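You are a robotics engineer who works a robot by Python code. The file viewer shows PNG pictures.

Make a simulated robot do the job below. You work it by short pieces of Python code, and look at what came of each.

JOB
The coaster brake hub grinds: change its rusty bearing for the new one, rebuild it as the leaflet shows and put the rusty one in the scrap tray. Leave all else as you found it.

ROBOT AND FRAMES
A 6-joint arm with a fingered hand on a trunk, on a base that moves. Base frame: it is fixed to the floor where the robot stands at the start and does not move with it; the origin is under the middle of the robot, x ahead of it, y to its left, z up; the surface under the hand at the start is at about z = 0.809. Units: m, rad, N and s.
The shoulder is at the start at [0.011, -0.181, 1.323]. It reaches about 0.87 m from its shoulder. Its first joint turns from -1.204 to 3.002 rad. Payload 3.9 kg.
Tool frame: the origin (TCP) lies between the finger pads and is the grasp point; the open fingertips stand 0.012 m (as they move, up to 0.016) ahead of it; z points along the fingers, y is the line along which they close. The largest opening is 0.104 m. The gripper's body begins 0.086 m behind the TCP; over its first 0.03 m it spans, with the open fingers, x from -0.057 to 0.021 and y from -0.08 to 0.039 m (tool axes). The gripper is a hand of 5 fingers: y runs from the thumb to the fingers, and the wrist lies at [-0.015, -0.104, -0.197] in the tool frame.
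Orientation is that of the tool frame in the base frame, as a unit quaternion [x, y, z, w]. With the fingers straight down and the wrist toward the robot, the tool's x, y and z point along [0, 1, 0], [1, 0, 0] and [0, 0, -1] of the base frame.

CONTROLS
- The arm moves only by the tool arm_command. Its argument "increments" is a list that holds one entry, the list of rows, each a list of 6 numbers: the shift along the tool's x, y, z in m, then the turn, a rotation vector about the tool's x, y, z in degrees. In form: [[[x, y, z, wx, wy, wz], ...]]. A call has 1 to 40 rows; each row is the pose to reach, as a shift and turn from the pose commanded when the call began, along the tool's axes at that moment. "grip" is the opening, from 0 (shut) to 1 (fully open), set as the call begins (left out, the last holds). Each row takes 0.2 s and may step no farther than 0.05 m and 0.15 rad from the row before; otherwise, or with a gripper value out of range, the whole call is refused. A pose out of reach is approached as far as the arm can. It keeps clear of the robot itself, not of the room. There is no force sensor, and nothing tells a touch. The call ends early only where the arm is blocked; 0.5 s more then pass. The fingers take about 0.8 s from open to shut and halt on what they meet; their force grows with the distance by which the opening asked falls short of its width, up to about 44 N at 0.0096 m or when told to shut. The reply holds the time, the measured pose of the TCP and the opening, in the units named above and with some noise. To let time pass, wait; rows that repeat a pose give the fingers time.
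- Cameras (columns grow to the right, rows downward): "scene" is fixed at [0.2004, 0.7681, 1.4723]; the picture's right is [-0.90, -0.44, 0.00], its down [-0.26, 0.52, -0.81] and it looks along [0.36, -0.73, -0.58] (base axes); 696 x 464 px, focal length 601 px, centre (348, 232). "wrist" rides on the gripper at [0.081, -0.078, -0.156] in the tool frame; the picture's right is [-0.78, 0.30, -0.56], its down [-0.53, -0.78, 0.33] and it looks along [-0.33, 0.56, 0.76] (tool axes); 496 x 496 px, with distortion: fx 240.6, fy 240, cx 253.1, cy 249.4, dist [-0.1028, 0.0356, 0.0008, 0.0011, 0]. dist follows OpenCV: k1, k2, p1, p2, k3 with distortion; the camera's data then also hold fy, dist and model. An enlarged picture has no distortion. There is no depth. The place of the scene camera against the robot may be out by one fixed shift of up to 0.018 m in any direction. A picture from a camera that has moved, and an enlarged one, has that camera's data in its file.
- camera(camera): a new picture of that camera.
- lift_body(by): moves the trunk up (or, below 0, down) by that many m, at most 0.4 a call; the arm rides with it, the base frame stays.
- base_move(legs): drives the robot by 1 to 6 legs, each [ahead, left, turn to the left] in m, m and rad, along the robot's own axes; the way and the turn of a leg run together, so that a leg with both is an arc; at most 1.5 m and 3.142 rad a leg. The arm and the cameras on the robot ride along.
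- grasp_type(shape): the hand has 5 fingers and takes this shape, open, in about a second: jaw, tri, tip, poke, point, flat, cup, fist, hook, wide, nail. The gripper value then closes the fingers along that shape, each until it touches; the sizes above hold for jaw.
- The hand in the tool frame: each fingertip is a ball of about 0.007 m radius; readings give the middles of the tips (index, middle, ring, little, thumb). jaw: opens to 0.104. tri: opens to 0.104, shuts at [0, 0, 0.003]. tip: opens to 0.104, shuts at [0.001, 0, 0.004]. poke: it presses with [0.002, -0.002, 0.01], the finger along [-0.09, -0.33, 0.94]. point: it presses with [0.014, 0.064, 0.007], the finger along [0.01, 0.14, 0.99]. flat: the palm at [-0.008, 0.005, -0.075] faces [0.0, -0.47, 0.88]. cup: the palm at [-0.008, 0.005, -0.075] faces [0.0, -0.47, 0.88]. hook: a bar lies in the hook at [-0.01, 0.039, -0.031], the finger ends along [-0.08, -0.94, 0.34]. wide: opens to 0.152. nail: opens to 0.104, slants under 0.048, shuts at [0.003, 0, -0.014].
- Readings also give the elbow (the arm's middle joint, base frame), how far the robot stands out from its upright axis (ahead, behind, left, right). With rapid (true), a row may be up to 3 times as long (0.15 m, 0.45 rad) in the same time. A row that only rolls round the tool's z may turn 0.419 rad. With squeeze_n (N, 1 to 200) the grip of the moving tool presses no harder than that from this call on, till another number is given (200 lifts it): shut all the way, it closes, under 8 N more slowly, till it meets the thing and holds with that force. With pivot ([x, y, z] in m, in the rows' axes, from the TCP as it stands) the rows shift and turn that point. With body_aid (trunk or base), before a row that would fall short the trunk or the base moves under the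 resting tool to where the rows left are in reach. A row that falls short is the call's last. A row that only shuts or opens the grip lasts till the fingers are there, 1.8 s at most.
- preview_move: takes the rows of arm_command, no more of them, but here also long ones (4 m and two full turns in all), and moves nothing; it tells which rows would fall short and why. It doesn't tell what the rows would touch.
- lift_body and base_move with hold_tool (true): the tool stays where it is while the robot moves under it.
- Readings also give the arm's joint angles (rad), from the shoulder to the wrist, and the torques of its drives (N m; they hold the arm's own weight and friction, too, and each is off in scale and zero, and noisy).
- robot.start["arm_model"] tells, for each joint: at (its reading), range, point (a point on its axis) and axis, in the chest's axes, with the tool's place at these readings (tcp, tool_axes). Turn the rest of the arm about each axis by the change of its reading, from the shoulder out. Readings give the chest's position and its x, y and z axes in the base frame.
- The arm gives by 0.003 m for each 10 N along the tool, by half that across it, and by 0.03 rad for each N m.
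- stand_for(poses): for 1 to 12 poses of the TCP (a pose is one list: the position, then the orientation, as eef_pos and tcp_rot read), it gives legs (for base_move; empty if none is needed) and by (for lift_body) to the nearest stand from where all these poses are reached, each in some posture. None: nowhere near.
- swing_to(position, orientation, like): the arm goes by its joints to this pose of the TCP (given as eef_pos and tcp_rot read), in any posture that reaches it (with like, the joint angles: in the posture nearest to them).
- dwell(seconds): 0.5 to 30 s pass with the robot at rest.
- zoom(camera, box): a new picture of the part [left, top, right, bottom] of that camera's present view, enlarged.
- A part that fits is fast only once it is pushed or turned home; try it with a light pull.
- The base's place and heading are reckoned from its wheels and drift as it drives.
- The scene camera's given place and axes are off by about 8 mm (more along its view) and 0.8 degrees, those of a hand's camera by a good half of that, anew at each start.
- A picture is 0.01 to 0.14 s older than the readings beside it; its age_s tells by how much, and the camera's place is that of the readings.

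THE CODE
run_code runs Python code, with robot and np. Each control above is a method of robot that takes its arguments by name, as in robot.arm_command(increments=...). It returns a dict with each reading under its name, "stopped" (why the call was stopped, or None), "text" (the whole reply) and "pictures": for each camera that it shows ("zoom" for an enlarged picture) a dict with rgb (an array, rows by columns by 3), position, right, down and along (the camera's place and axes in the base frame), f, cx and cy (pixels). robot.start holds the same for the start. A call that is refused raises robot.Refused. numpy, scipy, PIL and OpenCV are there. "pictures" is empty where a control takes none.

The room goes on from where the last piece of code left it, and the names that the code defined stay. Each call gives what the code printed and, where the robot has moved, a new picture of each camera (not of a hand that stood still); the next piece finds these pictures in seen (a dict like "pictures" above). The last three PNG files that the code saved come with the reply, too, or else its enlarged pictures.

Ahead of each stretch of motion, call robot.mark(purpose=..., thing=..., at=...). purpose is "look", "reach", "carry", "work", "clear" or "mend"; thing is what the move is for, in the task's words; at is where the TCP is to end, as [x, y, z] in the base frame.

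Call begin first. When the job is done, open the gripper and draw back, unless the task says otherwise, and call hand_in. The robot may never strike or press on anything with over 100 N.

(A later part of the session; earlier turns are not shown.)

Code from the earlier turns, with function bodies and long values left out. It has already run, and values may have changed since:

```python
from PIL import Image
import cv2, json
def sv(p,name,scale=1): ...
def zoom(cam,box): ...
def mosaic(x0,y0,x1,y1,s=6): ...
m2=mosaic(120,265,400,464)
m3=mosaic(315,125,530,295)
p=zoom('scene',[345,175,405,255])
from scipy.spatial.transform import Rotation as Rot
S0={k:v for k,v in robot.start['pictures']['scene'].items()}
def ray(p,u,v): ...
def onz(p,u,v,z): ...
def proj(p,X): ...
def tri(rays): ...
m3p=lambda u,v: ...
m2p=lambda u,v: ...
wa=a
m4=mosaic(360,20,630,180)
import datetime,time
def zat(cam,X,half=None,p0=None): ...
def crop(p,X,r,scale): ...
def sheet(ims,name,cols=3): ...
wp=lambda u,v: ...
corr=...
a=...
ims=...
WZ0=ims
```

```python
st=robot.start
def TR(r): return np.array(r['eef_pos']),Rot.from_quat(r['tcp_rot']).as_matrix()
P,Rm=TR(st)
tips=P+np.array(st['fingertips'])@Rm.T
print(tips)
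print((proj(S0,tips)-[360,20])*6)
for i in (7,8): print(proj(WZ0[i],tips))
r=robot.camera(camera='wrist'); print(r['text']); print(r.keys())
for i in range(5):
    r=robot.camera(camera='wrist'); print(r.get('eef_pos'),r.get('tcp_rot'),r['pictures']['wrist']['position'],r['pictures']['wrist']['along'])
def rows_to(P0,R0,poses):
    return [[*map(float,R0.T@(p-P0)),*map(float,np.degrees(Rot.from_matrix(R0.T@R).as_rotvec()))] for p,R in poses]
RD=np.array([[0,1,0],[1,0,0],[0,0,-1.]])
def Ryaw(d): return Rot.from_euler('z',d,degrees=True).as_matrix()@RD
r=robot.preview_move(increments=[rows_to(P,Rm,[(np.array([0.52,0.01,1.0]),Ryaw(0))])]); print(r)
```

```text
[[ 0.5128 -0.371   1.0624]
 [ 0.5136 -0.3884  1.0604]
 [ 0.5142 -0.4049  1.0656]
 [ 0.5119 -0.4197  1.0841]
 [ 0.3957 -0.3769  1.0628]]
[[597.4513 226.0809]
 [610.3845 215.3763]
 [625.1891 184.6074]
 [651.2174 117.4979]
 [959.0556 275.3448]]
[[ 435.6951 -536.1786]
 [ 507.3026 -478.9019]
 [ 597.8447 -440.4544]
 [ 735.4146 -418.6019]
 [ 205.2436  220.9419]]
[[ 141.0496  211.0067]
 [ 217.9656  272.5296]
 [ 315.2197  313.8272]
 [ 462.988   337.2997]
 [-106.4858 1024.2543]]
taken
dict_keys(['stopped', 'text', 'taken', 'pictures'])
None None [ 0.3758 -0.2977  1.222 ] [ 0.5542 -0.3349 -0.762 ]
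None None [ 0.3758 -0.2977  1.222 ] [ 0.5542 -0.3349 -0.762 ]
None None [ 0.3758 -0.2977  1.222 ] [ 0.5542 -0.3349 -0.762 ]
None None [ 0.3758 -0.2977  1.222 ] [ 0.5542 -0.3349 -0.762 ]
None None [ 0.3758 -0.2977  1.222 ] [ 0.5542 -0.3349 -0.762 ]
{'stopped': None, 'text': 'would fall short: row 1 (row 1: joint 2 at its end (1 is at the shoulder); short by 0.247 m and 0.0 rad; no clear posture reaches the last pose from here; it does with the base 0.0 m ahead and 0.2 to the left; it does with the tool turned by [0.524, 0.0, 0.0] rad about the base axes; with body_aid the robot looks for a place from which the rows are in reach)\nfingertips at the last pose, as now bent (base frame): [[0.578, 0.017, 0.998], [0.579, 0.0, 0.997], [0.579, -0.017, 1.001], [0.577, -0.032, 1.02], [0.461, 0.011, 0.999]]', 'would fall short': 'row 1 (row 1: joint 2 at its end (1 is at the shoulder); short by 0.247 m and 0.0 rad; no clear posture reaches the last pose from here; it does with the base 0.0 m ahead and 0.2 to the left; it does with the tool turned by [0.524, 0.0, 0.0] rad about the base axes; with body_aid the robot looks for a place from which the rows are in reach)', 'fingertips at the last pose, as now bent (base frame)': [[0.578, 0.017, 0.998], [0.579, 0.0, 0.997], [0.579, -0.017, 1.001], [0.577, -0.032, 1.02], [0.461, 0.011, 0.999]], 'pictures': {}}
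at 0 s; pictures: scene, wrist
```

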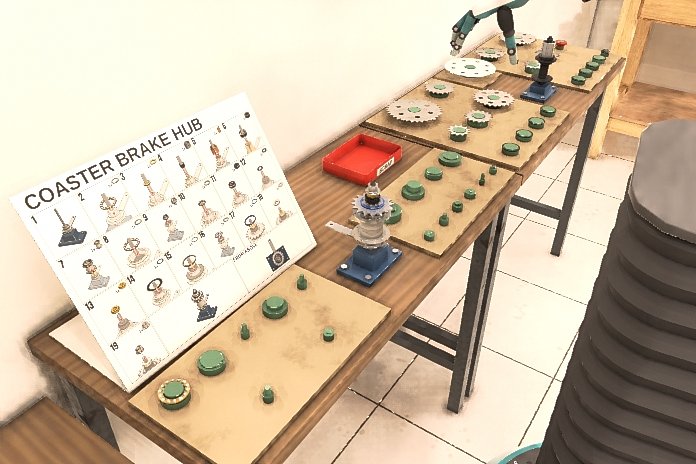

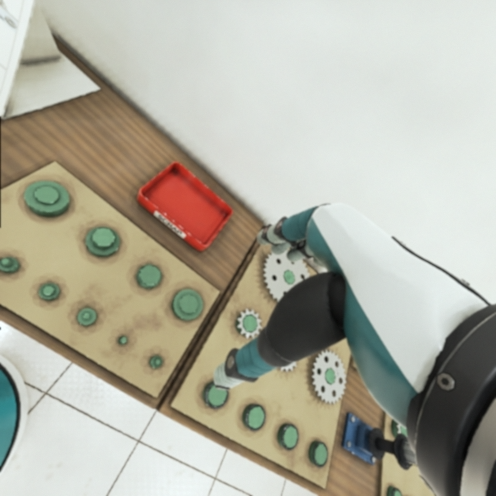

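```python
AM=st['arm_model']
J=[0,1,3,4,5,6]
q0=np.array(AM['at'])[J];QR=np.array(AM['range'])[J]
JP=np.array(AM['point'])[J];JA=np.array(AM['axis'])[J];JA/=np.linalg.norm(JA,axis=1)[:,None]
tcp0=np.array(AM['tcp']);TA=np.array(AM['tool_axes']).T
U,_,Vt=np.linalg.svd(TA);TA=U@Vt
def rodr(a,t):
    K=np.array([[0,-a[2],a[1]],[a[2],0,-a[0]],[-a[1],a[0],0]]);return np.eye(3)+np.sin(t)*K+(1-np.cos(t))*K@K
def fk(q,full=False):
    R=np.eye(3);t=np.zeros(3);ps=[];ax=[]
    for i in range(6):
        ps.append(R@JP[i]+t);ax.append(R@JA[i])
        Ri=rodr(JA[i],q[i]-q0[i]);ti=JP[i]-Ri@JP[i]
        t=R@ti+t;R=R@Ri
    p=R@tcp0+t;Rt=R@TA
    if full:return p,Rt,np.array(ps),np.array(ax)
    return p,Rt
def ik(p,R,q,lim=True,it=40):
    q=np.array(q,float)
    for k in range(it):
        pp,RR,ps,ax=fk(q,True)
        e=np.r_[p-pp,0.3*cv2.Rodrigues(R@RR.T)[0].ravel()]
        if np.linalg.norm(e)<1e-4:break
        Jm=np.vstack([np.cross(ax,pp-ps).T,0.3*ax.T])
        dq=Jm.T@np.linalg.solve(Jm@Jm.T+1e-4*np.eye(6),e)
        dq*=min(1,0.4/np.abs(dq).max())
        q=q+dq
        if lim:q=np.clip(q,QR[:,0],QR[:,1])
    return q,np.linalg.norm(e)
C0=np.array(st['chest position'])
print(QR)
def scan(pw,ch):
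    out={}
    rng=np.random.default_rng(0)
    for yaw in range(-180,180,15):
        sols=[]
        for s in [q0]+[rng.uniform(QR[:,0],QR[:,1]) for _ in range(8)]:
            q,e=ik(np.array(pw)-ch,Ryaw(yaw),s)
            if e<5e-4 and not any(np.abs(q-x).max()<0.05 for x in sols): sols.append(q)
        if sols: print(yaw,[np.round(x,2).tolist() for x in sols])
t=time.time()
scan([0.51,0.015,0.98],C0)
print(time.time()-t)
```

```text
[[-1.1519  2.9671]
 [-0.4014  2.5656]
 [ 0.0349  2.5133]
 [-2.8623  2.8623]
 [-2.0071  2.0071]
 [-3.002   3.002 ]]
45 [[0.44, -0.16, 1.61, -2.86, 1.56, 2.46]]
60 [[0.51, -0.12, 1.49, -2.71, 1.62, 2.24]]
75 [[0.57, -0.38, 1.52, 0.27, -1.83, -1.03]]
90 [[0.67, -0.09, 1.19, -2.55, 1.78, 1.78]]
105 [[0.74, -0.32, 1.25, 0.46, -2.0, -1.41], [0.76, -0.1, 1.01, -2.55, 1.86, 1.53]]
120 [[0.87, -0.12, 0.83, -2.59, 1.93, 1.28]]
135 [[0.98, -0.14, 0.62, -2.68, 1.98, 1.02]]
5.166147708892822
at 0 s; pictures: none, as the robot has not moved
```

```python
def yawrange(pc,seed=None,y0=20,marg=0.05):
    q,e=ik(pc,Ryaw(y0),q0 if seed is None else seed)
    def ok(q,e): return e<5e-4 and (q>QR[:,0]+marg).all() and (q<QR[:,1]-marg).all() and q[2]>0.3
    if not ok(q,e): return None
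    res=[]
    for s in (-1,1):
        qq=q.copy();y=y0
        while abs(y)<300:
            q2,e=ik(pc,Ryaw(y+s*5),qq,it=12)
            if not ok(q2,e) or np.abs(q2-qq).max()>0.6:break
            qq=q2;y+=s*5
        res.append(y)
    return res
for dz in (-0.34,-0.49,-0.2):
    print('dz',dz)
    for x in (0.35,0.45,0.55,0.65):
        print(x,[ (y,yawrange(np.array([x,y,dz]))) for y in (-0.7,-0.6,-0.5,-0.4,-0.3,-0.2,-0.1,0.0)])
```

```text
dz -0.34
0.35 [(-0.7, [5, 30]), (-0.6, None), (-0.5, None), (-0.4, None), (-0.3, None), (-0.2, [15, 75]), (-0.1, None), (0.0, None)]
0.45 [(-0.7, None), (-0.6, [-155, 50]), (-0.5, [15, 85]), (-0.4, [-75, 30]), (-0.3, [-40, 20]), (-0.2, [10, 25]), (-0.1, None), (0.0, None)]
0.55 [(-0.7, None), (-0.6, None), (-0.5, None), (-0.4, [10, 30]), (-0.3, None), (-0.2, None), (-0.1, None), (0.0, None)]
0.65 [(-0.7, None), (-0.6, None), (-0.5, None), (-0.4, None), (-0.3, None), (-0.2, None), (-0.1, None), (0.0, None)]
dz -0.49
0.35 [(-0.7, None), (-0.6, [-165, 50]), (-0.5, [-135, 115]), (-0.4, [-120, 115]), (-0.3, None), (-0.2, None), (-0.1, None), (0.0, None)]
0.45 [(-0.7, None), (-0.6, None), (-0.5, None), (-0.4, None), (-0.3, None), (-0.2, None), (-0.1, None), (0.0, None)]
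0.55 [(-0.7, None), (-0.6, None), (-0.5, None), (-0.4, None), (-0.3, None), (-0.2, None), (-0.1, None), (0.0, None)]
0.65 [(-0.7, None), (-0.6, None), (-0.5, None), (-0.4, None), (-0.3, None), (-0.2, None), (-0.1, None), (0.0, None)]
dz -0.2
0.35 [(-0.7, None), (-0.6, None), (-0.5, None), (-0.4, None), (-0.3, None), (-0.2, None), (-0.1, None), (0.0, None)]
0.45 [(-0.7, None), (-0.6, [20, 55]), (-0.5, None), (-0.4, None), (-0.3, [-40, 40]), (-0.2, [0, 45]), (-0.1, None), (0.0, None)]
0.55 [(-0.7, None), (-0.6, None), (-0.5, None), (-0.4, None), (-0.3, [-10, 20]), (-0.2, None), (-0.1, None), (0.0, None)]
0.65 [(-0.7, None), (-0.6, None), (-0.5, None), (-0.4, [-10, 30]), (-0.3, None), (-0.2, None), (-0.1, None), (0.0, None)]
at 0 s; pictures: none, as the robot has not moved
```

```python
print(fk(q0)[0]+C0)
p,R,ps,ax=fk(q0,True);print(ps,ax)
for i in range(5):
    n=np.cross(ax[i],ax[i+1]);print(i,np.degrees(np.arccos(ax[i]@ax[i+1])),(ps[i+1]-ps[i])@n/np.linalg.norm(n))
print('last axis in tool',R.T@ax[5], R.T@(ps[5]-p), R.T@(ps[4]-p))
for pc in ([0.45,-0.4,-0.34],[0.55,-0.3,-0.34],[0.5,-0.37,-0.45]):
    q=q0
    for y in range(-30,100,10):
        q,e=ik(np.array(pc),Ryaw(y),q,it=100);print(pc,y,q,round(e,5))
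```

```text
[ 0.4553 -0.3747  1.071 ]
[[ 0.0395 -0.1066  0.0015]
 [ 0.0395 -0.1763  0.0017]
 [ 0.1143 -0.4908  0.0783]
 [ 0.1965 -0.4656  0.0243]
 [ 0.3791 -0.3832 -0.054 ]
 [ 0.4123 -0.3835 -0.0978]] [[ 0.     -1.      0.0038]
 [-0.8792  0.0018  0.4765]
 [ 0.4533  0.3111  0.8353]
 [ 0.6638  0.5075 -0.5493]
 [ 0.7424 -0.3588  0.5657]
 [ 0.6045 -0.0053 -0.7966]]
0 89.99938695433825 5.702312804279354e-05
1 89.99776149678264 -0.33088221445715177
2 90.00266437715074 -0.029917913520446666
3 90.00142621398624 3.956835167838853e-05
4 89.99737461757675 -1.8884608995537502e-05
last axis in tool [0.     0.6019 0.7986] [-0.015  -0.0714 -0.1532] [-0.015  -0.1044 -0.1972]
[0.45, -0.4, -0.34] -30 [-0.8398  1.9495  2.1038  0.3514 -0.7963  2.0802] 1e-05
[0.45, -0.4, -0.34] -20 [-0.7983  1.8489  2.0807  0.3233 -0.6926  1.8496] 0.0001
[0.45, -0.4, -0.34] -10 [-0.7524  1.7655  2.056   0.3625 -0.5819  1.5852] 0.0
[0.45, -0.4, -0.34] 0 [-0.7075  1.7086  2.0338  0.4838 -0.4774  1.2783] 1e-05
[0.45, -0.4, -0.34] 10 [-0.6718  1.6928  2.0142  0.6983 -0.3847  0.9257] 3e-05
[0.45, -0.4, -0.34] 20 [-0.6596  1.7397  1.9916  1.02   -0.2918  0.5231] 3e-05
[0.45, -0.4, -0.34] 30 [-0.6919  1.919   1.948   1.6934 -0.1631 -0.1261] 5e-05
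[0.45, -0.4, -0.34] 40 [-0.6197  1.8632  1.9723  1.7462 -0.2561 -0.3443] 0.02494
[0.45, -0.4, -0.34] 50 [-0.9116  2.334   1.4421  2.8623 -0.6415 -1.8218] 0.20624
[0.45, -0.4, -0.34] 60 [-0.9734  2.3855  1.3308  2.8623 -0.8164 -1.9403] 0.22035
[0.45, -0.4, -0.34] 70 [-1.0348  2.4355  1.2284  2.8623 -0.974  -2.0507] 0.22883
[0.45, -0.4, -0.34] 80 [-1.0943  2.4838  1.1361  2.8623 -1.1135 -2.1589] 0.2321
[0.45, -0.4, -0.34] 90 [-1.1505  2.5298  1.0555  2.8623 -1.2338 -2.2682] 0.23008
[0.55, -0.3, -0.34] -30 [-1.0353  2.5656  1.9054  0.4769 -0.5656  2.6696] 0.04052
[0.55, -0.3, -0.34] -20 [-1.0322  2.5656  1.8691  0.2862 -0.4885  2.6118] 0.0079
[0.55, -0.3, -0.34] -10 [-1.0324  2.5204  1.8111  0.0675 -0.3809  2.6033] 0.0
[0.55, -0.3, -0.34] 0 [-1.0365  2.485   1.7    -0.3172 -0.2264  2.7998] 2e-05
[0.55, -0.3, -0.34] 10 [-1.0194  2.5656  1.5083 -1.7596 -0.1164  3.002 ] 0.364
[0.55, -0.3, -0.34] 20 [-1.0218  2.5656  1.4936 -2.0334 -0.2121  3.002 ] 0.40403
[0.55, -0.3, -0.34] 30 [-1.0292  2.5656  1.4688 -2.1793 -0.3166  3.002 ] 0.40522
[0.55, -0.3, -0.34] 40 [-1.043   2.5656  1.4311 -2.2904 -0.4296  3.002 ] 0.39637
[0.55, -0.3, -0.34] 50 [-1.0643  2.5656  1.3808 -2.3811 -0.5499  3.002 ] 0.38165
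[0.55, -0.3, -0.34] 60 [-1.0929  2.5656  1.3192 -2.457  -0.6745  3.002 ] 0.36253
[0.55, -0.3, -0.34] 70 [-1.128   2.5656  1.2487 -2.5218 -0.7998  3.002 ] 0.33999
[0.55, -0.3, -0.34] 80 [-1.1519  2.5656  1.1777 -2.5827 -0.9161  3.002 ] 0.31824
[0.55, -0.3, -0.34] 90 [-1.1519  2.5656  1.1128 -2.6437 -1.0189  3.002 ] 0.30078
[0.5, -0.37, -0.45] -30 [-1.1519  2.4443  1.7431  0.068  -0.6047  2.8625] 0.11032
[0.5, -0.37, -0.45] -20 [-1.1519  2.3933  1.6815 -0.1658 -0.5136  2.876 ] 0.10976
[0.5, -0.37, -0.45] -10 [-1.1519  2.3665  1.5903 -0.48   -0.4043  3.002 ] 0.10937
[0.5, -0.37, -0.45] 0 [-1.1519  2.3833  1.492  -0.861  -0.3224  3.002 ] 0.13169
[0.5, -0.37, -0.45] 10 [-1.1519  2.4457  1.405  -1.3179 -0.2797  3.002 ] 0.22285
[0.5, -0.37, -0.45] 20 [-1.1519  2.5182  1.3565 -1.7152 -0.3053  3.002 ] 0.31724
[0.5, -0.37, -0.45] 30 [-1.1519  2.5594  1.3261 -1.9705 -0.3805  3.002 ] 0.36464
[0.5, -0.37, -0.45] 40 [-1.1519  2.5656  1.2909 -2.1537 -0.4739  3.002 ] 0.38195
[0.5, -0.37, -0.45] 50 [-1.1519  2.5656  1.2481 -2.2939 -0.5762  3.002 ] 0.38607
[0.5, -0.37, -0.45] 60 [-1.1519  2.5656  1.1982 -2.407  -0.683   3.002 ] 0.38341
[0.5, -0.37, -0.45] 70 [-1.1519  2.5656  1.1427 -2.5016 -0.7907  3.002 ] 0.37638
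[0.5, -0.37, -0.45] 80 [-1.1519  2.5656  1.0843 -2.5828 -0.8961  3.002 ] 0.36629
[0.5, -0.37, -0.45] 90 [-1.1519  2.5656  1.0259 -2.6544 -0.9961  3.002 ] 0.35405
at 0 s; pictures: none, as the robot has not moved
```

```python
WT=TA.T@(JP[4]-tcp0); SH=JP[1].copy()
def sub1(a,u,v):
    u=u-a*(a@u);v=v-a*(a@v);return np.arctan2(a@np.cross(u,v),u@v)
def sub2(a1,a2,u,v):
    c=a1@a2;al=(c*(a2@u)-a1@v)/(c*c-1);be=(c*(a1@v)-a2@u)/(c*c-1)
    n=np.cross(a1,a2);g=(u@u-al*al-be*be-2*al*be*c)/(n@n)
    if g<0:return []
    return [(sub1(a1,z,v),sub1(a2,u,z)) for z in (al*a1+be*a2+s*np.sqrt(g)*n for s in (1,-1))]
def wrapq(q):
    mid=QR.mean(1);return (q-mid+np.pi)%(2*np.pi)-np.pi+mid
def ikall(p,R):
    w=p+R@WT;d=np.linalg.norm(w-SH);a=JA[2]
    u=JP[4]-JP[2];v=SH-JP[2];up=u-a*(a@u);vp=v-a*(a@v)
    dp2=d*d-(a@(u-v))**2;c=(up@up+vp@vp-dp2)/(2*np.linalg.norm(up)*np.linalg.norm(vp))
    if abs(c)>1:return []
    t0=sub1(a,up,vp);out=[]
    for t3 in (t0+np.arccos(c),t0-np.arccos(c)):
        w3=JP[2]+rodr(a,t3)@u-SH
        for t1,t2 in sub2(JA[0],JA[1],w3,w-SH):
            R3=rodr(JA[0],t1)@rodr(JA[1],t2)@rodr(a,t3);Rw=R3.T@R@TA.T
            for t4,t5 in sub2(JA[3],JA[4],JA[5],Rw@JA[5]):
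                R5=rodr(JA[3],t4)@rodr(JA[4],t5);x=JA[4]
                t6=sub1(JA[5],x,R5.T@Rw@x)
                q=wrapq(q0+np.array([t1,t2,t3,t4,t5,t6]))
                if (q>=QR[:,0]).all() and (q<=QR[:,1]).all():out.append(q)
    return out
print(ikall(*fk(q0)),q0)
def runs(pc,marg=0.06,step=5):
    tr=[];done=[]
    for y in range(-200,201,step):
        sols=[q for q in ikall(np.array(pc),Ryaw(y)) if (q>QR[:,0]+marg).all() and (q<QR[:,1]-marg).all() and q[2]>0.35]
        new=[]
        for q in sols:
            m=[t for t in tr if np.abs(t[2]-q).max()<0.35]
            if m: tr=[t for t in tr if t is not m[0]];new.append([m[0][0],y,q,m[0][3]])
            else:new.append([y,y,q,('U' if q[1]>1.57 else 'D')+('+' if q[4]>0 else '-')])
        done+=tr;tr=new
    done+=tr
    return [(t[3],t[0],t[1]) for t in done if t[1]-t[0]>=25]
for dz in (-0.34,-0.49,-0.2):
    print('dz',dz)
    for x in (0.35,0.45,0.55,0.65):
        for y in (-0.6,-0.45,-0.3,-0.15,0.0):
            print('  ',x,y,runs([x,y,dz]))
```

```text
[array([ 0.1666,  0.8894,  2.1361,  0.761 , -1.4789,  0.4298]), array([ 0.1666,  0.8894,  2.1361, -2.3807,  1.479 , -2.7117]), array([-0.4971,  1.8837,  2.1361,  0.7988, -0.5805,  1.2001]), array([-0.4971,  1.8837,  2.1361, -2.343 ,  0.5805, -1.9413])] [-0.4971  1.8837  2.1361  0.7988 -0.5805  1.2001]
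dz -0.34
   0.35 -0.6 [('U-', -150, -100), ('U+', -150, -100), ('D-', 50, 85), ('D+', 50, 85)]
   0.35 -0.45 [('U-', -100, -75), ('U+', -200, -75), ('D-', 80, 110), ('D+', 80, 110), ('D-', 80, 155), ('D+', 80, 200)]
   0.35 -0.3 [('D-', 70, 110), ('D+', 70, 110), ('D-', 70, 155), ('D+', 70, 155)]
   0.35 -0.15 []
   0.35 0.0 []
   0.45 -0.6 [('D+', -65, -15), ('U-', -100, -15), ('U+', -100, -15), ('D-', -105, 50), ('D+', 0, 50)]
   0.45 -0.45 [('D+', -40, 10), ('U+', -110, 10), ('U-', -110, 20), ('U+', 35, 70), ('D-', -70, 90), ('D+', 25, 90)]
   0.45 -0.3 [('U-', -35, 35), ('D-', -50, 90), ('D+', 35, 90), ('U+', 50, 100)]
   0.45 -0.15 [('D-', 0, 70), ('D+', 35, 70)]
   0.45 0.0 []
   0.55 -0.6 [('D-', -110, 15)]
   0.55 -0.45 [('U+', -60, -25), ('U-', -60, -5), ('D-', -85, 75), ('D+', 15, 75)]
   0.55 -0.3 [('D+', -70, -45), ('U+', 10, 45), ('D-', -70, 85), ('D+', 25, 85)]
   0.55 -0.15 [('D-', -20, 80), ('D+', 35, 80)]
   0.55 0.0 []
   0.65 -0.6 []
   0.65 -0.45 [('D+', -95, -70), ('D-', -95, 30), ('D+', 0, 30)]
   0.65 -0.3 [('D+', -105, -45), ('D-', -105, 65), ('D+', 15, 65)]
   0.65 -0.15 [('D+', -100, -15), ('D-', -100, 85), ('D+', 35, 85)]
   0.65 0.0 [('D-', 30, 85), ('D+', 60, 85)]
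dz -0.49
   0.35 -0.6 [('D+', -45, -15), ('D-', -170, 50), ('D+', -5, 50)]
   0.35 -0.45 [('D-', -100, 115), ('D+', 20, 115)]
   0.35 -0.3 [('D+', -100, -45), ('D-', -100, 115), ('D+', 30, 115)]
   0.35 -0.15 [('D-', 0, 100), ('D+', 35, 100)]
   0.35 0.0 []
   0.45 -0.6 [('D-', -130, 20), ('D+', -10, 20)]
   0.45 -0.45 [('D-', -115, 90), ('D+', 10, 90)]
   0.45 -0.3 [('D+', -100, -45), ('D-', -100, 110), ('D+', 20, 110)]
   0.45 -0.15 [('D-', -15, 105), ('D+', 35, 105)]
   0.45 0.0 [('D-', 70, 110), ('D+', 85, 110)]
   0.55 -0.6 [('D-', -75, -20)]
   0.55 -0.45 [('D+', -115, -75), ('D-', -115, 45), ('D+', 5, 45)]
   0.55 -0.3 [('D+', -130, -40), ('D-', -130, 90), ('D+', 15, 90)]
   0.55 -0.15 [('D-', -125, -90), ('D+', -125, -90), ('D+', -50, -15), ('D-', -50, 115), ('D+', 35, 115)]
   0.55 0.0 [('D-', 40, 110), ('D+', 70, 110)]
   0.65 -0.6 []
   0.65 -0.45 [('D-', -55, -10)]
   0.65 -0.3 [('D+', -75, -40), ('D-', -75, 35), ('D+', 10, 35)]
   0.65 -0.15 [('D+', -70, -15), ('D-', -70, 55)]
   0.65 0.0 [('D-', 15, 55)]
dz -0.2
   0.35 -0.6 [('U-', -195, -120), ('U+', -200, -120), ('U-', 165, 200), ('U+', 65, 200)]
   0.35 -0.45 [('U-', -130, -95), ('U+', -200, -95), ('U-', 100, 170), ('U+', 100, 200)]
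   0.35 -0.3 [('D-', 90, 165), ('D+', 90, 165)]
   0.35 -0.15 []
   0.35 0.0 []
   0.45 -0.6 [('U-', -150, -60), ('U+', -150, -60), ('D-', 15, 55), ('D+', 15, 55), ('D+', 15, 55)]
   0.45 -0.45 [('U-', -130, -40), ('U+', -130, -40), ('D-', 45, 75), ('D+', 45, 75), ('U+', 45, 180)]
   0.45 -0.3 [('D+', -5, 20), ('U+', -45, 30), ('U-', -45, 70), ('D-', -5, 75), ('D+', 45, 75), ('U+', 45, 120)]
   0.45 -0.15 []
   0.45 0.0 []
   0.55 -0.6 [('U+', -100, -25), ('U-', -100, -10), ('U+', -10, 15), ('D-', -100, 25), ('D+', -5, 25)]
   0.55 -0.45 [('U-', -70, 0), ('U+', -70, 0), ('D-', -45, 60), ('D+', 20, 60), ('U+', 10, 65)]
   0.55 -0.3 [('U-', -10, 15), ('U+', -10, 15), ('D-', 0, 60), ('D+', 30, 60), ('U+', 30, 75)]
   0.55 -0.15 []
   0.55 0.0 []
   0.65 -0.6 [('D-', -60, -25)]
   0.65 -0.45 [('D+', -105, -65), ('U+', -10, 20), ('D-', -105, 40), ('D+', 5, 40)]
   0.65 -0.3 [('D-', -55, 75), ('D+', 15, 75)]
   0.65 -0.15 [('D+', -55, -20), ('D-', -55, 80), ('D+', 35, 80)]
   0.65 0.0 [('D-', 35, 95), ('D+', 60, 95)]
at 0 s; pictures: none, as the robot has not moved
```

```python
from scipy.optimize import least_squares
def adj(p,d):
    # rigid correction in the base frame about the camera's own place
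    q=dict(p);R=Rot.from_rotvec(d[3:6]).as_matrix()
    q['position']=np.array(p['position'])+d[:3]
    for k in('right','down','along'):q[k]=R@np.array(p[k])
    return q
def adjw(p,d):
    # correction in the camera's own axes
    B=np.array([p['right'],p['down'],p['along']]).T
    return adj(p,np.r_[B@d[:3],B@d[3:6]])
pts={'R2':((592,354),(1,(758-496,227))),'R3':((712,270),(2,(1246-992,238))),'R4':((813,184),(3,(257,739-496))),'r2':((778,531),(4,(530-496,635-496))),'r3':((857,465),(4,(789-496,800-496))),
 'r4':((932,395),(5,(1243-992,741-496))),'r5':((1008,295),(6,(157,1177-992))),'r6':((1072,244),(6,(354,1299-992))),'cBR':((716,138),(3,(442,664-496))),'cBL':((202,565),(0,(289,45)))}
names=list(pts)
def res(x):
    s=adj(S0,x[:6]);r=[x[:3]/0.013,x[3:6]/0.014,x[6:9]/0.004,x[9:12]/0.007]
    for i,n in enumerate(names):
        X=x[12+3*i:15+3*i];a,(k,b)=pts[n]
        r.append((proj(s,X)[0]-m3p(*a))/0.25);r.append((proj(adjw(WZ0[k],x[6:12]),X)[0]-b)/1.5)
        if n[0]=='c':r.append([(X[2]-0.809)/0.001])
    r.append(((proj(s,tips[[0,4]])-[360,20])*6-[[566,197],[921,246]]).ravel()/3)
    return np.concatenate(r)
x0=np.r_[np.zeros(12),np.concatenate([tri([ray(S0,*m3p(*pts[n][0])),ray(WZ0[pts[n][1][0]],*pts[n][1][1])])[0] for n in names])]
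sol=least_squares(res,x0);print(sol.x[:12],sol.cost);print(dict(zip(names,sol.x[12:].reshape(-1,3))));print(res(sol.x).round(1))
dS=sol.x[:6];dW=sol.x[6:12];S=adj(S0,dS)
# pegs: (image, top centre, pin left/right, pedestal top centre v (rim left/right u), foot bottom v)
def peg(f,top,pinw,pedw,pedv,footv,uc):
    # find axis so that the foot's nearest edge lies on the board
    X=onz(S,*f(*top),0.835)
    for it in range(20):
        dist=(X-S['position'])@S['along'];k=600.8*6/dist
        h=(S['position']-X)[:2];h/=np.linalg.norm(h)
        rp=pedw/2/k
        foot=np.r_[X[:2]+h*rp,0.809]
        dv=proj(S,foot)[0][1]-f(0,footv)[1]
        X=onz(S,*f(*top),X[2]-dv*6/k*0.8)
    zs=np.linspace(0.81,0.85,401);vs=proj(S,np.c_[np.tile(X[:2],(401,1)),zs])[:,1]
    return X,pinw/k,pedw/k,zs[np.argmin(abs(vs-f(0,pedv)[1]))]
PG={'R2':(m3p,(592,354),90,141,391,454),'R3':(m3p,(712,270),92,109,285,335),'R4':(m3p,(813,184),87,141,195,252),
'r1':(m3p,(688,645),26,66,653,699),'r2':(m3p,(778,531),26,60,563,607),'r3':(m3p,(857,465),38,69,483,525),'r4':(m3p,(932,395),24,69,402,447),'r5':(m3p,(1008,295),23,35,329,364),'r6':(m3p,(1072,244),23,50,262,298),
'L1':(m2p,(1090,62),29,62,100,151),'L2':(m2p,(927,221),103,155,245,326),'L3':(m2p,(744,359),33,55,396,449),'L4':(m2p,(548,559),138,172,573,669),'L5':(m2p,(323,746),130,190,768,872),'l1':(m2p,(1252,397),30,66,405,460),'l2':(m2p,(884,739),39,68,773,833)}
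for n,a in PG.items():
    X,pw,dw,pz=peg(*a,0);print(n,X,'pin %.1f ped %.1f pedz %.4f pinh %.1f'%(pw*1e3,dw*1e3,pz,(X[2]-pz)*1e3))
```

```text
[-0.0124  0.0082 -0.0043 -0.0014  0.0076  0.0009 -0.0014 -0.005   0.004   0.0041 -0.0013  0.0059] 3.904149575391019
{'R2': array([ 0.5245, -0.2244,  0.8354]), 'R3': array([ 0.5121, -0.313 ,  0.8259]), 'R4': array([ 0.5003, -0.3916,  0.8253]), 'r2': array([ 0.4348, -0.1539,  0.8331]), 'r3': array([ 0.4263, -0.2119,  0.8267]), 'r4': array([ 0.4179, -0.2696,  0.8239]), 'r5': array([ 0.4093, -0.327 ,  0.8354]), 'r6': array([ 0.4014, -0.3859,  0.828 ]), 'cBR': array([ 0.5544, -0.4402,  0.809 ]), 'cBL': array([ 0.6039, -0.0867,  0.8089])}
[-1.   0.6 -0.3 -0.1  0.5  0.1 -0.4 -1.3  1.   0.6 -0.2  0.8  0.1  0.1  0.1 -0.1  0.2  0.1  0.1 -0.1  0.2  0.1  0.1 -0.1 -0.5 -0.2 -0.1  0.3  0.2  0.1  0.
 -0.1  0.3  0.1  0.  -0.2  0.2  0.1  0.  -0.1  0.1  0.   0.  -0.  -0.6 -0.4 -0.3  0.6 -0.   0.  -0.   0.  -0.  -0.1 -0.6 -0.2  0.2  0.4]
R2 [ 0.5253 -0.2267  0.834 ] pin 30.5 ped 47.8 pedz 0.8193 pinh 14.7
R3 [ 0.5129 -0.3154  0.8244] pin 32.9 ped 39.0 pedz 0.8183 pinh 6.1
R4 [ 0.5013 -0.3952  0.8233] pin 32.4 ped 52.5 pedz 0.8187 pinh 4.6
r1 [ 0.4433 -0.0974  0.8222] pin 8.0 ped 20.2 pedz 0.8192 pinh 3.0
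r2 [ 0.435  -0.1556  0.8318] pin 8.2 ped 19.0 pedz 0.8196 pinh 12.2
r3 [ 0.4269 -0.214   0.8252] pin 12.5 ped 22.7 pedz 0.8183 pinh 6.9
r4 [ 0.4185 -0.2717  0.8226] pin 8.2 ped 23.4 pedz 0.8199 pinh 2.7
r5 [ 0.4101 -0.3302  0.8334] pin 8.0 ped 12.2 pedz 0.8198 pinh 13.6
r6 [ 0.402  -0.3888  0.8264] pin 8.3 ped 18.1 pedz 0.8190 pinh 7.4
L1 [0.5857 0.1266 0.8337] pin 7.9 ped 17.0 pedz 0.8202 pinh 13.5
L2 [0.5957 0.1954 0.8273] pin 26.9 ped 40.5 pedz 0.8189 pinh 8.4
L3 [0.6056 0.2643 0.8336] pin 8.2 ped 13.6 pedz 0.8209 pinh 12.7
L4 [0.6149 0.3335 0.8251] pin 32.5 ped 40.6 pedz 0.8204 pinh 4.7
L5 [0.6245 0.4025 0.8277] pin 28.9 ped 42.2 pedz 0.8203 pinh 7.4
l1 [0.4922 0.2101 0.8227] pin 7.5 ped 16.4 pedz 0.8199 pinh 2.8
l2 [0.5119 0.3482 0.8319] pin 8.6 ped 15.1 pedz 0.8204 pinh 11.5
at 0 s; pictures: none, as the robot has not moved
```

```python
PEG={n:peg(*a,0)[0] for n,a in PG.items()}
print(onz(adjw(WZ0[0],dW),245,233,0.830))
PEG['R1']=onz(adjw(WZ0[0],dW),245,233,0.830)
# hub axis from the plate's bolts
B=[onz(S,*m3p(*uv),0.816) for uv in ((174,847),(320,912),(482,752))];print(B,(B[0]+B[2])/2)
for z in (0.96,0.97,0.98,0.99):print(z,onz(S,*m3p(348,344),z))
print([onz(S,*m3p(*uv),0.825) for uv in ((45,208),(275,52),(522,132),(315,298))])
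def Rz(a):return Rot.from_euler('z',a,degrees=True).as_matrix()
def okyaws(pw,b,dz=0,marg=0.08,yaws=range(-120,121,10)):
    Rb=Rz(b[2]);ch=np.array([b[0],b[1],dz])+Rb@np.array([-0.032,-0.005,1.322])
    out=[]
    for y in yaws:
        if any(q[1]<1.45 and q[4]<0 and q[2]>0.45 and (q>QR[:,0]+marg).all() and (q<QR[:,1]-marg).all() for q in ikall(Rb.T@(np.array(pw)-ch),Rb.T@Ryaw(y))):out.append(y)
    return (out[0],out[-1]) if out else None
tg={'hubT':[0.515,0.02,0.98],'hubL':[0.515,0.02,0.88],'new':[0.6245,0.4025,0.825],'newH':[0.6245,0.4025,0.9],'tray':[0.655,-0.27,0.84],'R4':[0.50,-0.395,0.82],'r6':[0.402,-0.389,0.82],'r1':[0.443,-0.097,0.82],'r1H':[0.443,-0.097,1.0],'L1':[0.586,0.127,0.825],'L3':[0.606,0.264,0.825]}
for dz in (0,-0.08):
  for b in [(0,0.25,0),(0,0.3,0),(0.05,0.3,-8),(0.05,0.25,0),(0.05,0.2,10),(0.05,0.15,20),(0.05,0.35,-8),(0.0,0.35,-8),(0.0,0.3,-15)]:
    print(dz,b,{k:okyaws(v,b,dz) for k,v in tg.items()})
```

```text
[ 0.5384 -0.1262  0.83  ]
[array([0.5439, 0.0545, 0.816 ]), array([0.4944, 0.062 , 0.816 ]), array([ 0.482 , -0.0267,  0.816 ])] [0.5129 0.0139 0.816 ]
0.96 [ 0.5196 -0.0022  0.96  ]
0.97 [0.5131 0.0131 0.97  ]
0.98 [0.5066 0.0285 0.98  ]
0.99 [0.5    0.0438 0.99  ]
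[array([ 0.7464, -0.2469,  0.825 ]), array([ 0.725 , -0.3998,  0.825 ]), array([ 0.6125, -0.3814,  0.825 ]), array([ 0.631 , -0.2324,  0.825 ])]
0 (0, 0.25, 0) {'hubT': (-70, 80), 'hubL': (-90, 110), 'new': None, 'newH': None, 'tray': None, 'R4': None, 'r6': (-120, 0), 'r1': (-100, 120), 'r1H': (-40, 80), 'L1': (-40, 70), 'L3': (30, 60)}
0 (0, 0.3, 0) {'hubT': (-70, 80), 'hubL': (-90, 110), 'new': None, 'newH': None, 'tray': None, 'R4': None, 'r6': (-100, -20), 'r1': (-110, 100), 'r1H': (-50, 80), 'L1': (-80, 70), 'L3': (10, 60)}
0 (0.05, 0.3, -8) {'hubT': (-70, 70), 'hubL': (-100, 90), 'new': None, 'newH': None, 'tray': None, 'R4': None, 'r6': (-110, -20), 'r1': (-110, 110), 'r1H': (-50, 70), 'L1': (-20, 80), 'L3': (50, 70)}
0 (0.05, 0.25, 0) {'hubT': (-70, 80), 'hubL': (-90, 100), 'new': None, 'newH': None, 'tray': None, 'R4': (-90, -20), 'r6': (-120, 20), 'r1': (-100, 110), 'r1H': (-40, 90), 'L1': (-20, 100), 'L3': (50, 80)}
0 (0.05, 0.2, 10) {'hubT': (-50, 90), 'hubL': (-80, 100), 'new': None, 'newH': None, 'tray': (-80, 10), 'R4': (-120, 20), 'r6': (-120, 50), 'r1': (-80, 120), 'r1H': (90, 110), 'L1': (-110, 120), 'L3': (30, 100)}
0 (0.05, 0.15, 20) {'hubT': (-30, 110), 'hubL': (-70, 120), 'new': (60, 60), 'newH': (70, 80), 'tray': (-110, 40), 'R4': (-120, 40), 'r6': (-120, 90), 'r1': (-70, 120), 'r1H': None, 'L1': (-80, 120), 'L3': (20, 110)}
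0 (0.05, 0.35, -8) {'hubT': (-70, 70), 'hubL': (-100, 100), 'new': None, 'newH': None, 'tray': None, 'R4': None, 'r6': (-70, -60), 'r1': (-120, 90), 'r1H': (-60, 70), 'L1': (-100, 70), 'L3': (30, 70)}
0 (0.0, 0.35, -8) {'hubT': (-80, 80), 'hubL': (-110, 80), 'new': None, 'newH': None, 'tray': None, 'R4': None, 'r6': None, 'r1': (-120, 60), 'r1H': (-60, 70), 'L1': (-70, 50), 'L3': (20, 50)}
0 (0.0, 0.3, -15) {'hubT': (-30, 80), 'hubL': (-120, 80), 'new': None, 'newH': None, 'tray': None, 'R4': None, 'r6': None, 'r1': (-120, 70), 'r1H': (-80, 60), 'L1': (0, 40), 'L3': None}
-0.08 (0, 0.25, 0) {'hubT': (0, 60), 'hubL': (-80, 80), 'new': None, 'newH': None, 'tray': None, 'R4': (-90, -10), 'r6': (-120, 20), 'r1': (-80, 90), 'r1H': (-20, 70), 'L1': (-20, 90), 'L3': (40, 80)}
-0.08 (0, 0.3, 0) {'hubT': (-20, 70), 'hubL': (-70, 80), 'new': None, 'newH': None, 'tray': None, 'R4': None, 'r6': (-120, 0), 'r1': (-80, 90), 'r1H': (-30, 70), 'L1': (-100, 90), 'L3': (20, 80)}
-0.08 (0.05, 0.3, -8) {'hubT': (10, 50), 'hubL': (-80, 70), 'new': None, 'newH': None, 'tray': None, 'R4': (-80, -30), 'r6': (-120, 0), 'r1': (-90, 90), 'r1H': (-20, 70), 'L1': (-10, 100), 'L3': (70, 90)}
-0.08 (0.05, 0.25, 0) {'hubT': (20, 60), 'hubL': (-70, 80), 'new': None, 'newH': None, 'tray': (-70, 0), 'R4': (-110, 10), 'r6': (-120, 40), 'r1': (-70, 100), 'r1H': (50, 80), 'L1': (-10, 110), 'L3': (60, 100)}
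-0.08 (0.05, 0.2, 10) {'hubT': (20, 80), 'hubL': (-60, 90), 'new': None, 'newH': None, 'tray': (-100, 30), 'R4': (-120, 40), 'r6': (-120, 80), 'r1': (-60, 120), 'r1H': (100, 110), 'L1': (-20, 110), 'L3': (40, 120)}
-0.08 (0.05, 0.15, 20) {'hubT': (40, 100), 'hubL': (-40, 110), 'new': (70, 80), 'newH': (80, 100), 'tray': (-120, 60), 'R4': (-120, 70), 'r6': (90, 120), 'r1': (-50, 120), 'r1H': None, 'L1': (-70, 110), 'L3': (30, 120)}
-0.08 (0.05, 0.35, -8) {'hubT': (-20, 60), 'hubL': (-80, 80), 'new': None, 'newH': None, 'tray': None, 'R4': None, 'r6': (-110, -20), 'r1': (-90, 90), 'r1H': (-40, 60), 'L1': (-40, 100), 'L3': (40, 90)}
-0.08 (0.0, 0.35, -8) {'hubT': (-50, 60), 'hubL': (-90, 90), 'new': None, 'newH': None, 'tray': None, 'R4': None, 'r6': (-80, -40), 'r1': (-100, 90), 'r1H': (-40, 60), 'L1': (-90, 70), 'L3': (30, 70)}
-0.08 (0.0, 0.3, -15) {'hubT': (-30, 50), 'hubL': (-30, 100), 'new': None, 'newH': None, 'tray': None, 'R4': None, 'r6': (-100, -20), 'r1': (-110, 90), 'r1H': (-20, 50), 'L1': (10, 60), 'L3': None}
at 0 s; pictures: none, as the robot has not moved
```

```python
tg={'hubH':[0.513,0.014,1.03],'hubT':[0.513,0.014,0.96],'hubL':[0.513,0.014,0.88],'tray':[0.66,-0.28,0.835],'trayH':[0.66,-0.28,0.88],'R4':[0.50,-0.395,0.82],'R3':[0.513,-0.315,0.82],'r6':[0.402,-0.389,0.82],'r1H':[0.443,-0.097,0.92],'mid':[0.49,-0.06,0.99],'L1':[0.586,0.127,0.825],'L3':[0.606,0.264,0.825]}
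for b in [(0.02,0.18,8),(0.03,0.16,10),(0.04,0.18,5),(0.04,0.15,5),(0.03,0.14,12),(0.05,0.18,0),(0.02,0.12,15)]:
    print(b,{k:okyaws(v,b,0) for k,v in tg.items()})
```

```text
(0.02, 0.18, 8) {'hubH': (-40, 80), 'hubT': (-70, 90), 'hubL': (-80, 100), 'tray': (-50, -10), 'trayH': (-70, 0), 'R4': (-110, 10), 'R3': (-120, 40), 'r6': (-120, 50), 'r1H': (-60, 100), 'mid': (-30, 90), 'L1': (-90, 100), 'L3': (40, 70)}
(0.03, 0.16, 10) {'hubH': (-30, 80), 'hubT': (-40, 90), 'hubL': (-80, 100), 'tray': (-70, 10), 'trayH': (-80, 20), 'R4': (-120, 30), 'R3': (-120, 60), 'r6': (-120, 60), 'r1H': (-60, 110), 'mid': (-30, 100), 'L1': (-20, 110), 'L3': (40, 80)}
(0.04, 0.18, 5) {'hubH': (-20, 70), 'hubT': (-30, 80), 'hubL': (-50, 100), 'tray': (-60, 0), 'trayH': (-80, 10), 'R4': (-120, 20), 'R3': (-120, 50), 'r6': (-120, 50), 'r1H': (-70, 100), 'mid': (-40, 90), 'L1': (0, 100), 'L3': (60, 80)}
(0.04, 0.15, 5) {'hubH': (-10, 60), 'hubT': (-10, 80), 'hubL': (-20, 100), 'tray': (-70, 10), 'trayH': (-80, 20), 'R4': (-120, 30), 'R3': (-120, 60), 'r6': (-120, 70), 'r1H': (-70, 100), 'mid': (-60, 80), 'L1': (10, 100), 'L3': (70, 70)}
(0.03, 0.14, 12) {'hubH': (-30, 80), 'hubT': (-40, 90), 'hubL': (-80, 110), 'tray': (-80, 20), 'trayH': (-90, 30), 'R4': (-120, 40), 'R3': (-120, 70), 'r6': (-120, 80), 'r1H': (-60, 110), 'mid': (-30, 100), 'L1': (-10, 110), 'L3': (40, 80)}
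(0.05, 0.18, 0) {'hubH': (0, 40), 'hubT': (-10, 70), 'hubL': (-20, 90), 'tray': (-60, -10), 'trayH': (-70, 10), 'R4': (-120, 20), 'R3': (-120, 40), 'r6': (-120, 50), 'r1H': (-80, 90), 'mid': (-60, 80), 'L1': (20, 100), 'L3': None}
(0.02, 0.12, 15) {'hubH': (-30, 80), 'hubT': (-40, 100), 'hubL': (-70, 110), 'tray': (-80, 20), 'trayH': (-90, 30), 'R4': (-120, 40), 'R3': (-120, 70), 'r6': (-120, 100), 'r1H': (-50, 120), 'mid': (-20, 100), 'L1': (-80, 110), 'L3': (40, 80)}
at 0 s; pictures: none, as the robot has not moved
```

```python
LOG=[]
class G: pass
g=G();g.r=st;g.P,g.R=TR(st);g.grip=1.0
def upd(r,show=True):
    g.r=r;LOG.append({k:v for k,v in r.items() if k not in('pictures','text')})
    if show:
        P,R=TR(r)
        print('t',r['time_s'],'stop',r['stopped'],'pos',P,'err mm',((P-g.P)*1e3).round(1),'rot err',np.degrees(Rot.from_matrix(R@g.R.T).as_rotvec()).round(2),'w',r['gripper_width'],'q',r['joint angles'],'tq',r['joint torques'])
    return r
def leg(dx,dy,th):
    th=np.radians(th);k=1 if abs(th)<1e-6 else (th/2)/np.sin(th/2)
    v=Rz(-np.degrees(th)/2)@np.array([dx,dy,0])*k
    return [float(v[0]),float(v[1]),float(th)]
robot.mark(purpose='reach',thing='axle nut of the hub',at=[0.513,0.014,0.962])
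r=robot.base_move(legs=[leg(0.017,0.16,12)])
print(r['text']);g.P,g.R=TR(r);upd(r)
```

```text
time_s: 1.9
eef_pos: [0.5402, -0.1078, 1.0662]
tcp_rot: [0.627, 0.779, 0.0, -0.001]
gripper_width: 0.1034
shape: jaw
fingertips: [[0.0062, 0.0581, 0.0029], [-0.0112, 0.0589, 0.0049], [-0.0277, 0.0595, -0.0003], [-0.0425, 0.0572, -0.0188], [0.0003, -0.059, 0.0027]]
joint angles: [-0.497, 1.887, 0.0, 2.136, 0.798, -0.579, 1.203]
joint torques: [6.44, 15.41, -0.51, -1.47, -0.72, 0.38, -0.11]
elbow: [0.2073, -0.3049, 1.3997]
trunk travel left (down, up): [-0.425, 0.032]
robot x, y, heading: [0.0148, 0.1618, 0.215]
stands out: [0.532, 0.314, 0.284, 0.576]
chest position: [-0.0113, 0.1531, 1.3217]
chest axes: [[0.977, 0.2133, -0.0042], [-0.2133, 0.977, 0.0024], [0.0046, -0.0015, 1.0]]
t 1.9 stop None pos [ 0.5402 -0.1078  1.0662] err mm [0. 0. 0.] rot err [0. 0. 0.] w 0.1034 q [-0.497, 1.887, 0.0, 2.136, 0.798, -0.579, 1.203] tq [6.44, 15.41, -0.51, -1.47, -0.72, 0.38, -0.11]
at 2 s; pictures: scene, wrist
```

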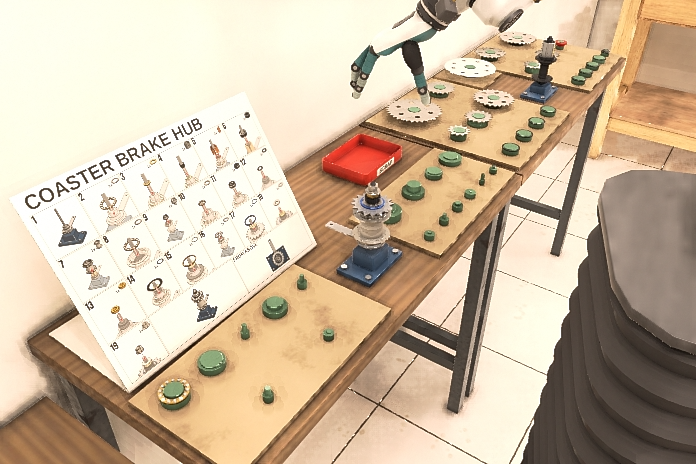

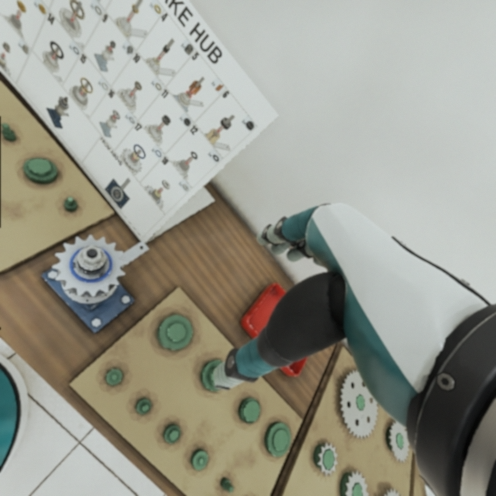

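```python
HUB=np.array([0.513,0.014])
VIEWS={}
def grab(tag,items):
    p0=robot.camera(camera='wrist')['pictures']['wrist']
    out={}
    for n,X in items.items():
        u,v=proj(adjw(p0,dW),X)[0]
        if not(8<u<488 and 8<v<488) or (np.array(X)-p0['position'])@p0['along']<0.05:continue
        u=min(max(u,41.4),496-41.4);v=min(max(v,41.4),496-41.4)
        out[n]=zoom('wrist',[float(u-41.3),float(v-41.3),float(u+41.3),float(v+41.3)])
    VIEWS[tag]=dict(r=LOG[-1],z=out,full=p0)
    return out
items=dict(PEG);items['hub']=np.r_[HUB,0.95];items['base']=np.array([0.49,0.0,0.816])
o=grab('v1',items);print(list(o))
sheet([o[k] for k in o],'s1.png',4)
sv(o['hub'],'h.png',2.5)
SH1=zat('scene',g.P+[0,0,0.02]);sv(SH1,'s2.png',2)
```

```text
['R2', 'R3', 'R4', 'r1', 'r2', 'r3', 'r4', 'L1', 'L2', 'L3', 'R1', 'hub', 'base']
at 2 s; pictures: s1.png, h.png, s2.png
```

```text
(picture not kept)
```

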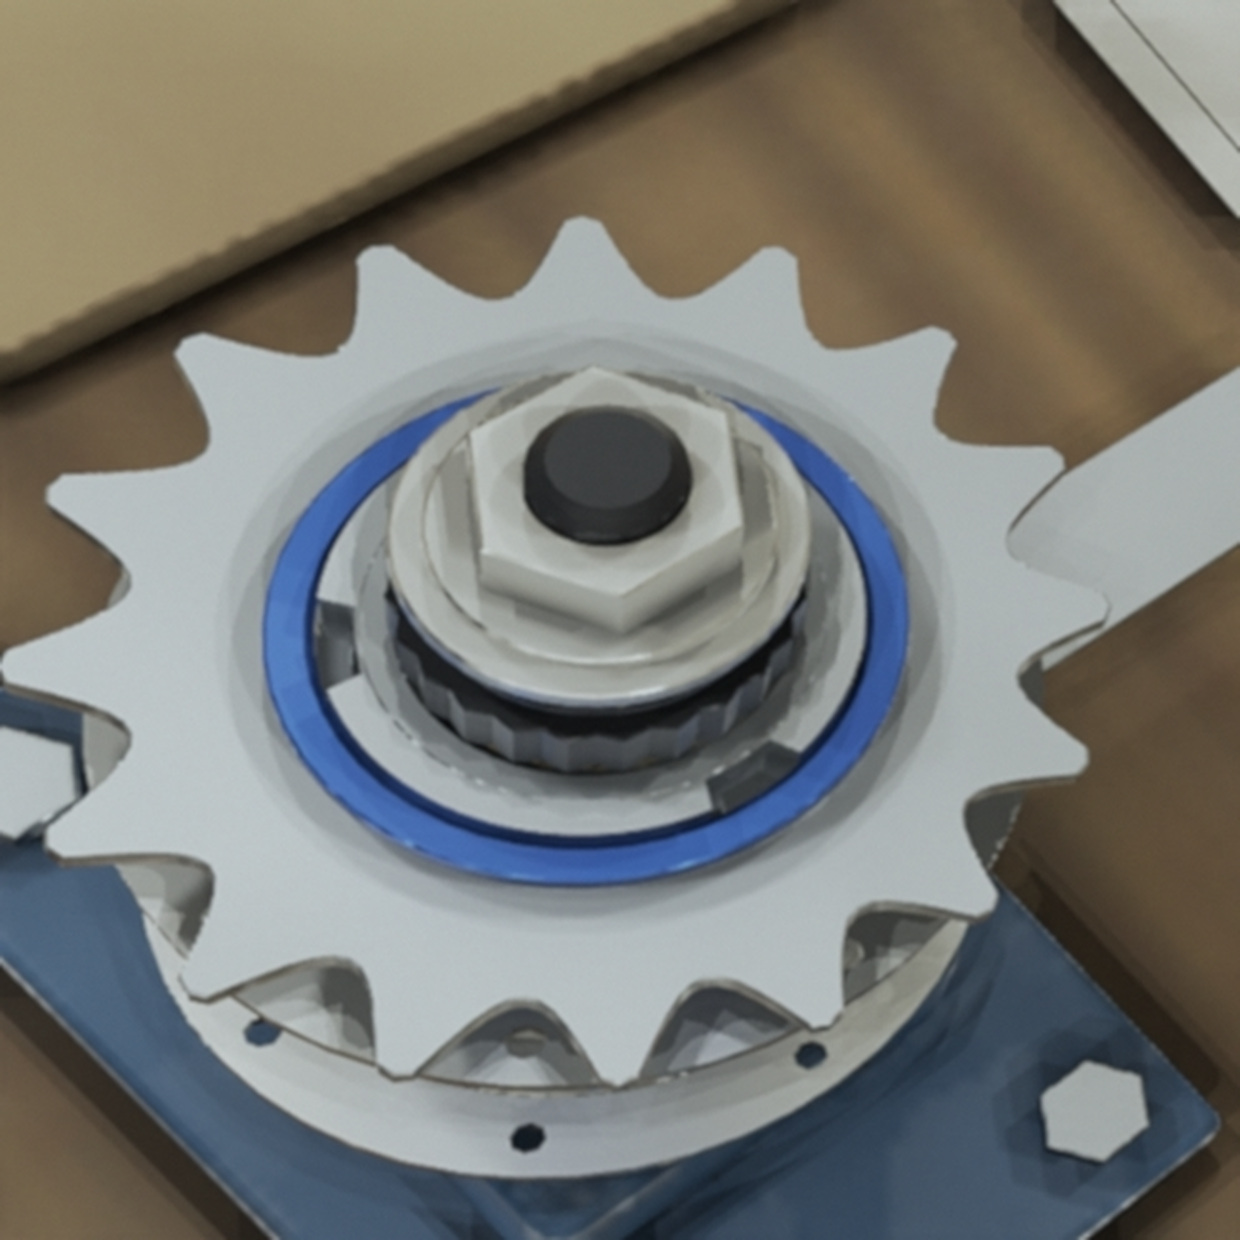

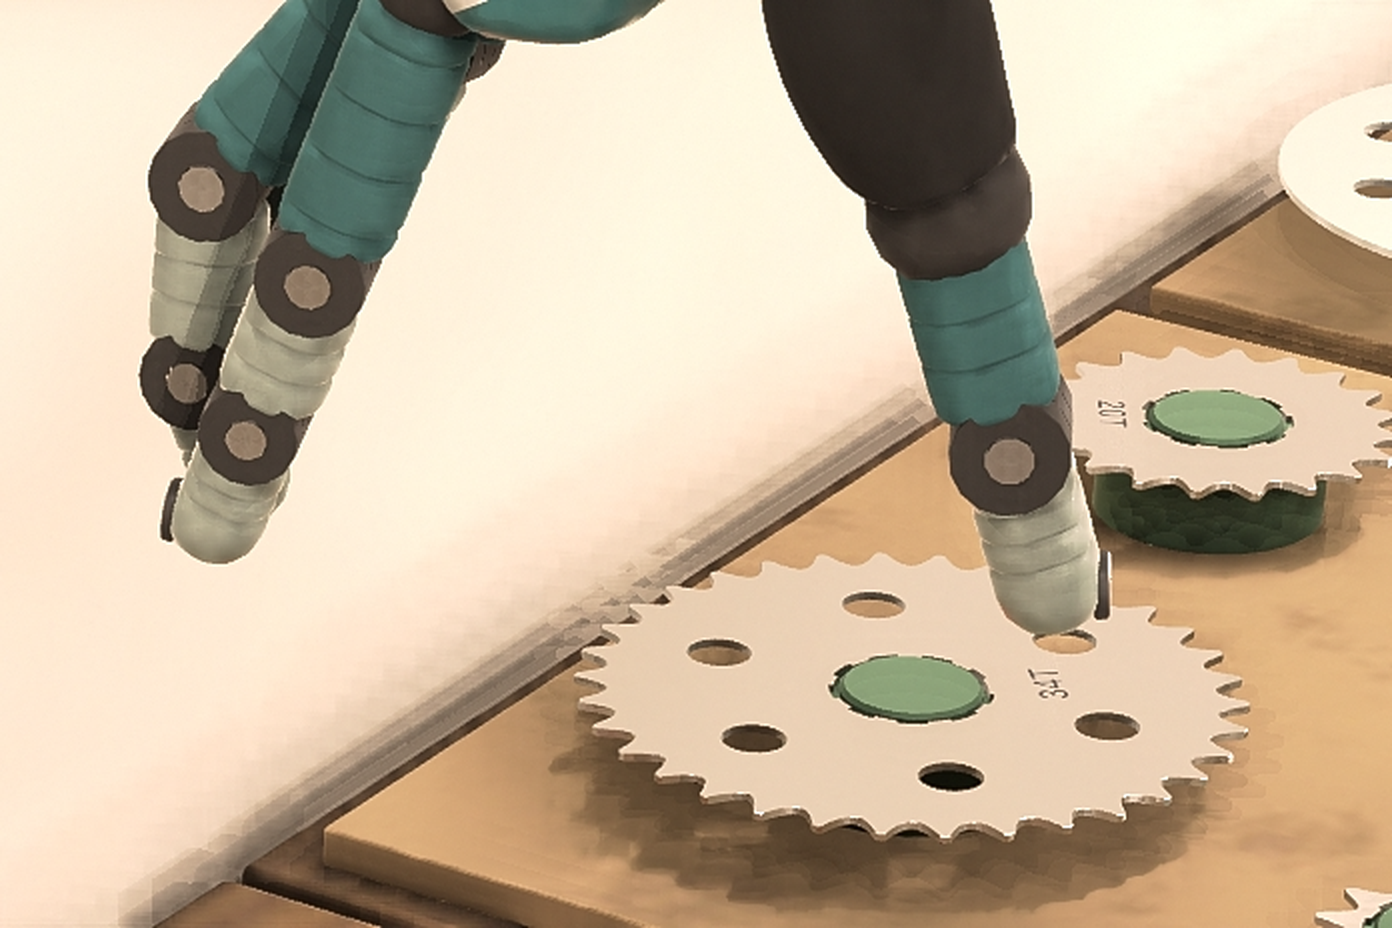

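```python
def chest():
    return np.array(g.r['chest position']),np.array(g.r['chest axes']).T
def qnow(): return np.array(g.r['joint angles'])[J]
def ikw(P,R,near=None):
    c,A=chest();s=ikall(A.T@(np.array(P)-c),A.T@R)
    if near is None:return s
    return min(s,key=lambda q:np.abs(q-near).sum()) if s else None
def fkw(q):
    c,A=chest();p,R=fk(q);return c+A@p,A@R
print(fkw(qnow())[0],g.P)
Pt=np.array([0.513,0.014,1.035])
sols=ikw(Pt,Ryaw(20));print(sols)
qd=[q for q in sols if q[1]<1.5 and q[4]<0][0]
for s in np.linspace(0,1,11):
    p,R=fkw(qnow()*(1-s)+qd*s);print(p,R[:,2])
```

```text
[ 0.5399 -0.1038  1.0686] [ 0.5402 -0.1078  1.0662]
[array([ 0.2469,  0.3117,  2.2691,  0.3803, -1.8232,  0.121 ]), array([-0.759 ,  2.3904,  2.2691,  0.1064, -0.523 ,  2.2033])]
[ 0.5399 -0.1038  1.0686] [ 0.0012 -0.0045 -1.    ]
[ 0.5398 -0.1239  1.0691] [ 0.0479 -0.0335 -0.9983]
[ 0.5377 -0.1374  1.0665] [ 0.0796 -0.0584 -0.9951]
[ 0.5343 -0.1439  1.0616] [ 0.0976 -0.0774 -0.9922]
[ 0.5303 -0.1431  1.0552] [ 0.1035 -0.089  -0.9906]
[ 0.5261 -0.1349  1.0486] [ 0.0994 -0.0924 -0.9908]
[ 0.5217 -0.1195  1.0429] [ 0.0873 -0.0873 -0.9924]
[ 0.517  -0.0973  1.0393] [ 0.0694 -0.0741 -0.9948]
[ 0.5118 -0.069   1.0388] [ 0.0477 -0.0541 -0.9974]
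[ 0.5055 -0.0355  1.0425] [ 0.024  -0.0287 -0.9993]
[0.4972 0.0018 1.0511] [ 0.  0. -1.]
at 2 s; pictures: none, as the robot has not moved
```

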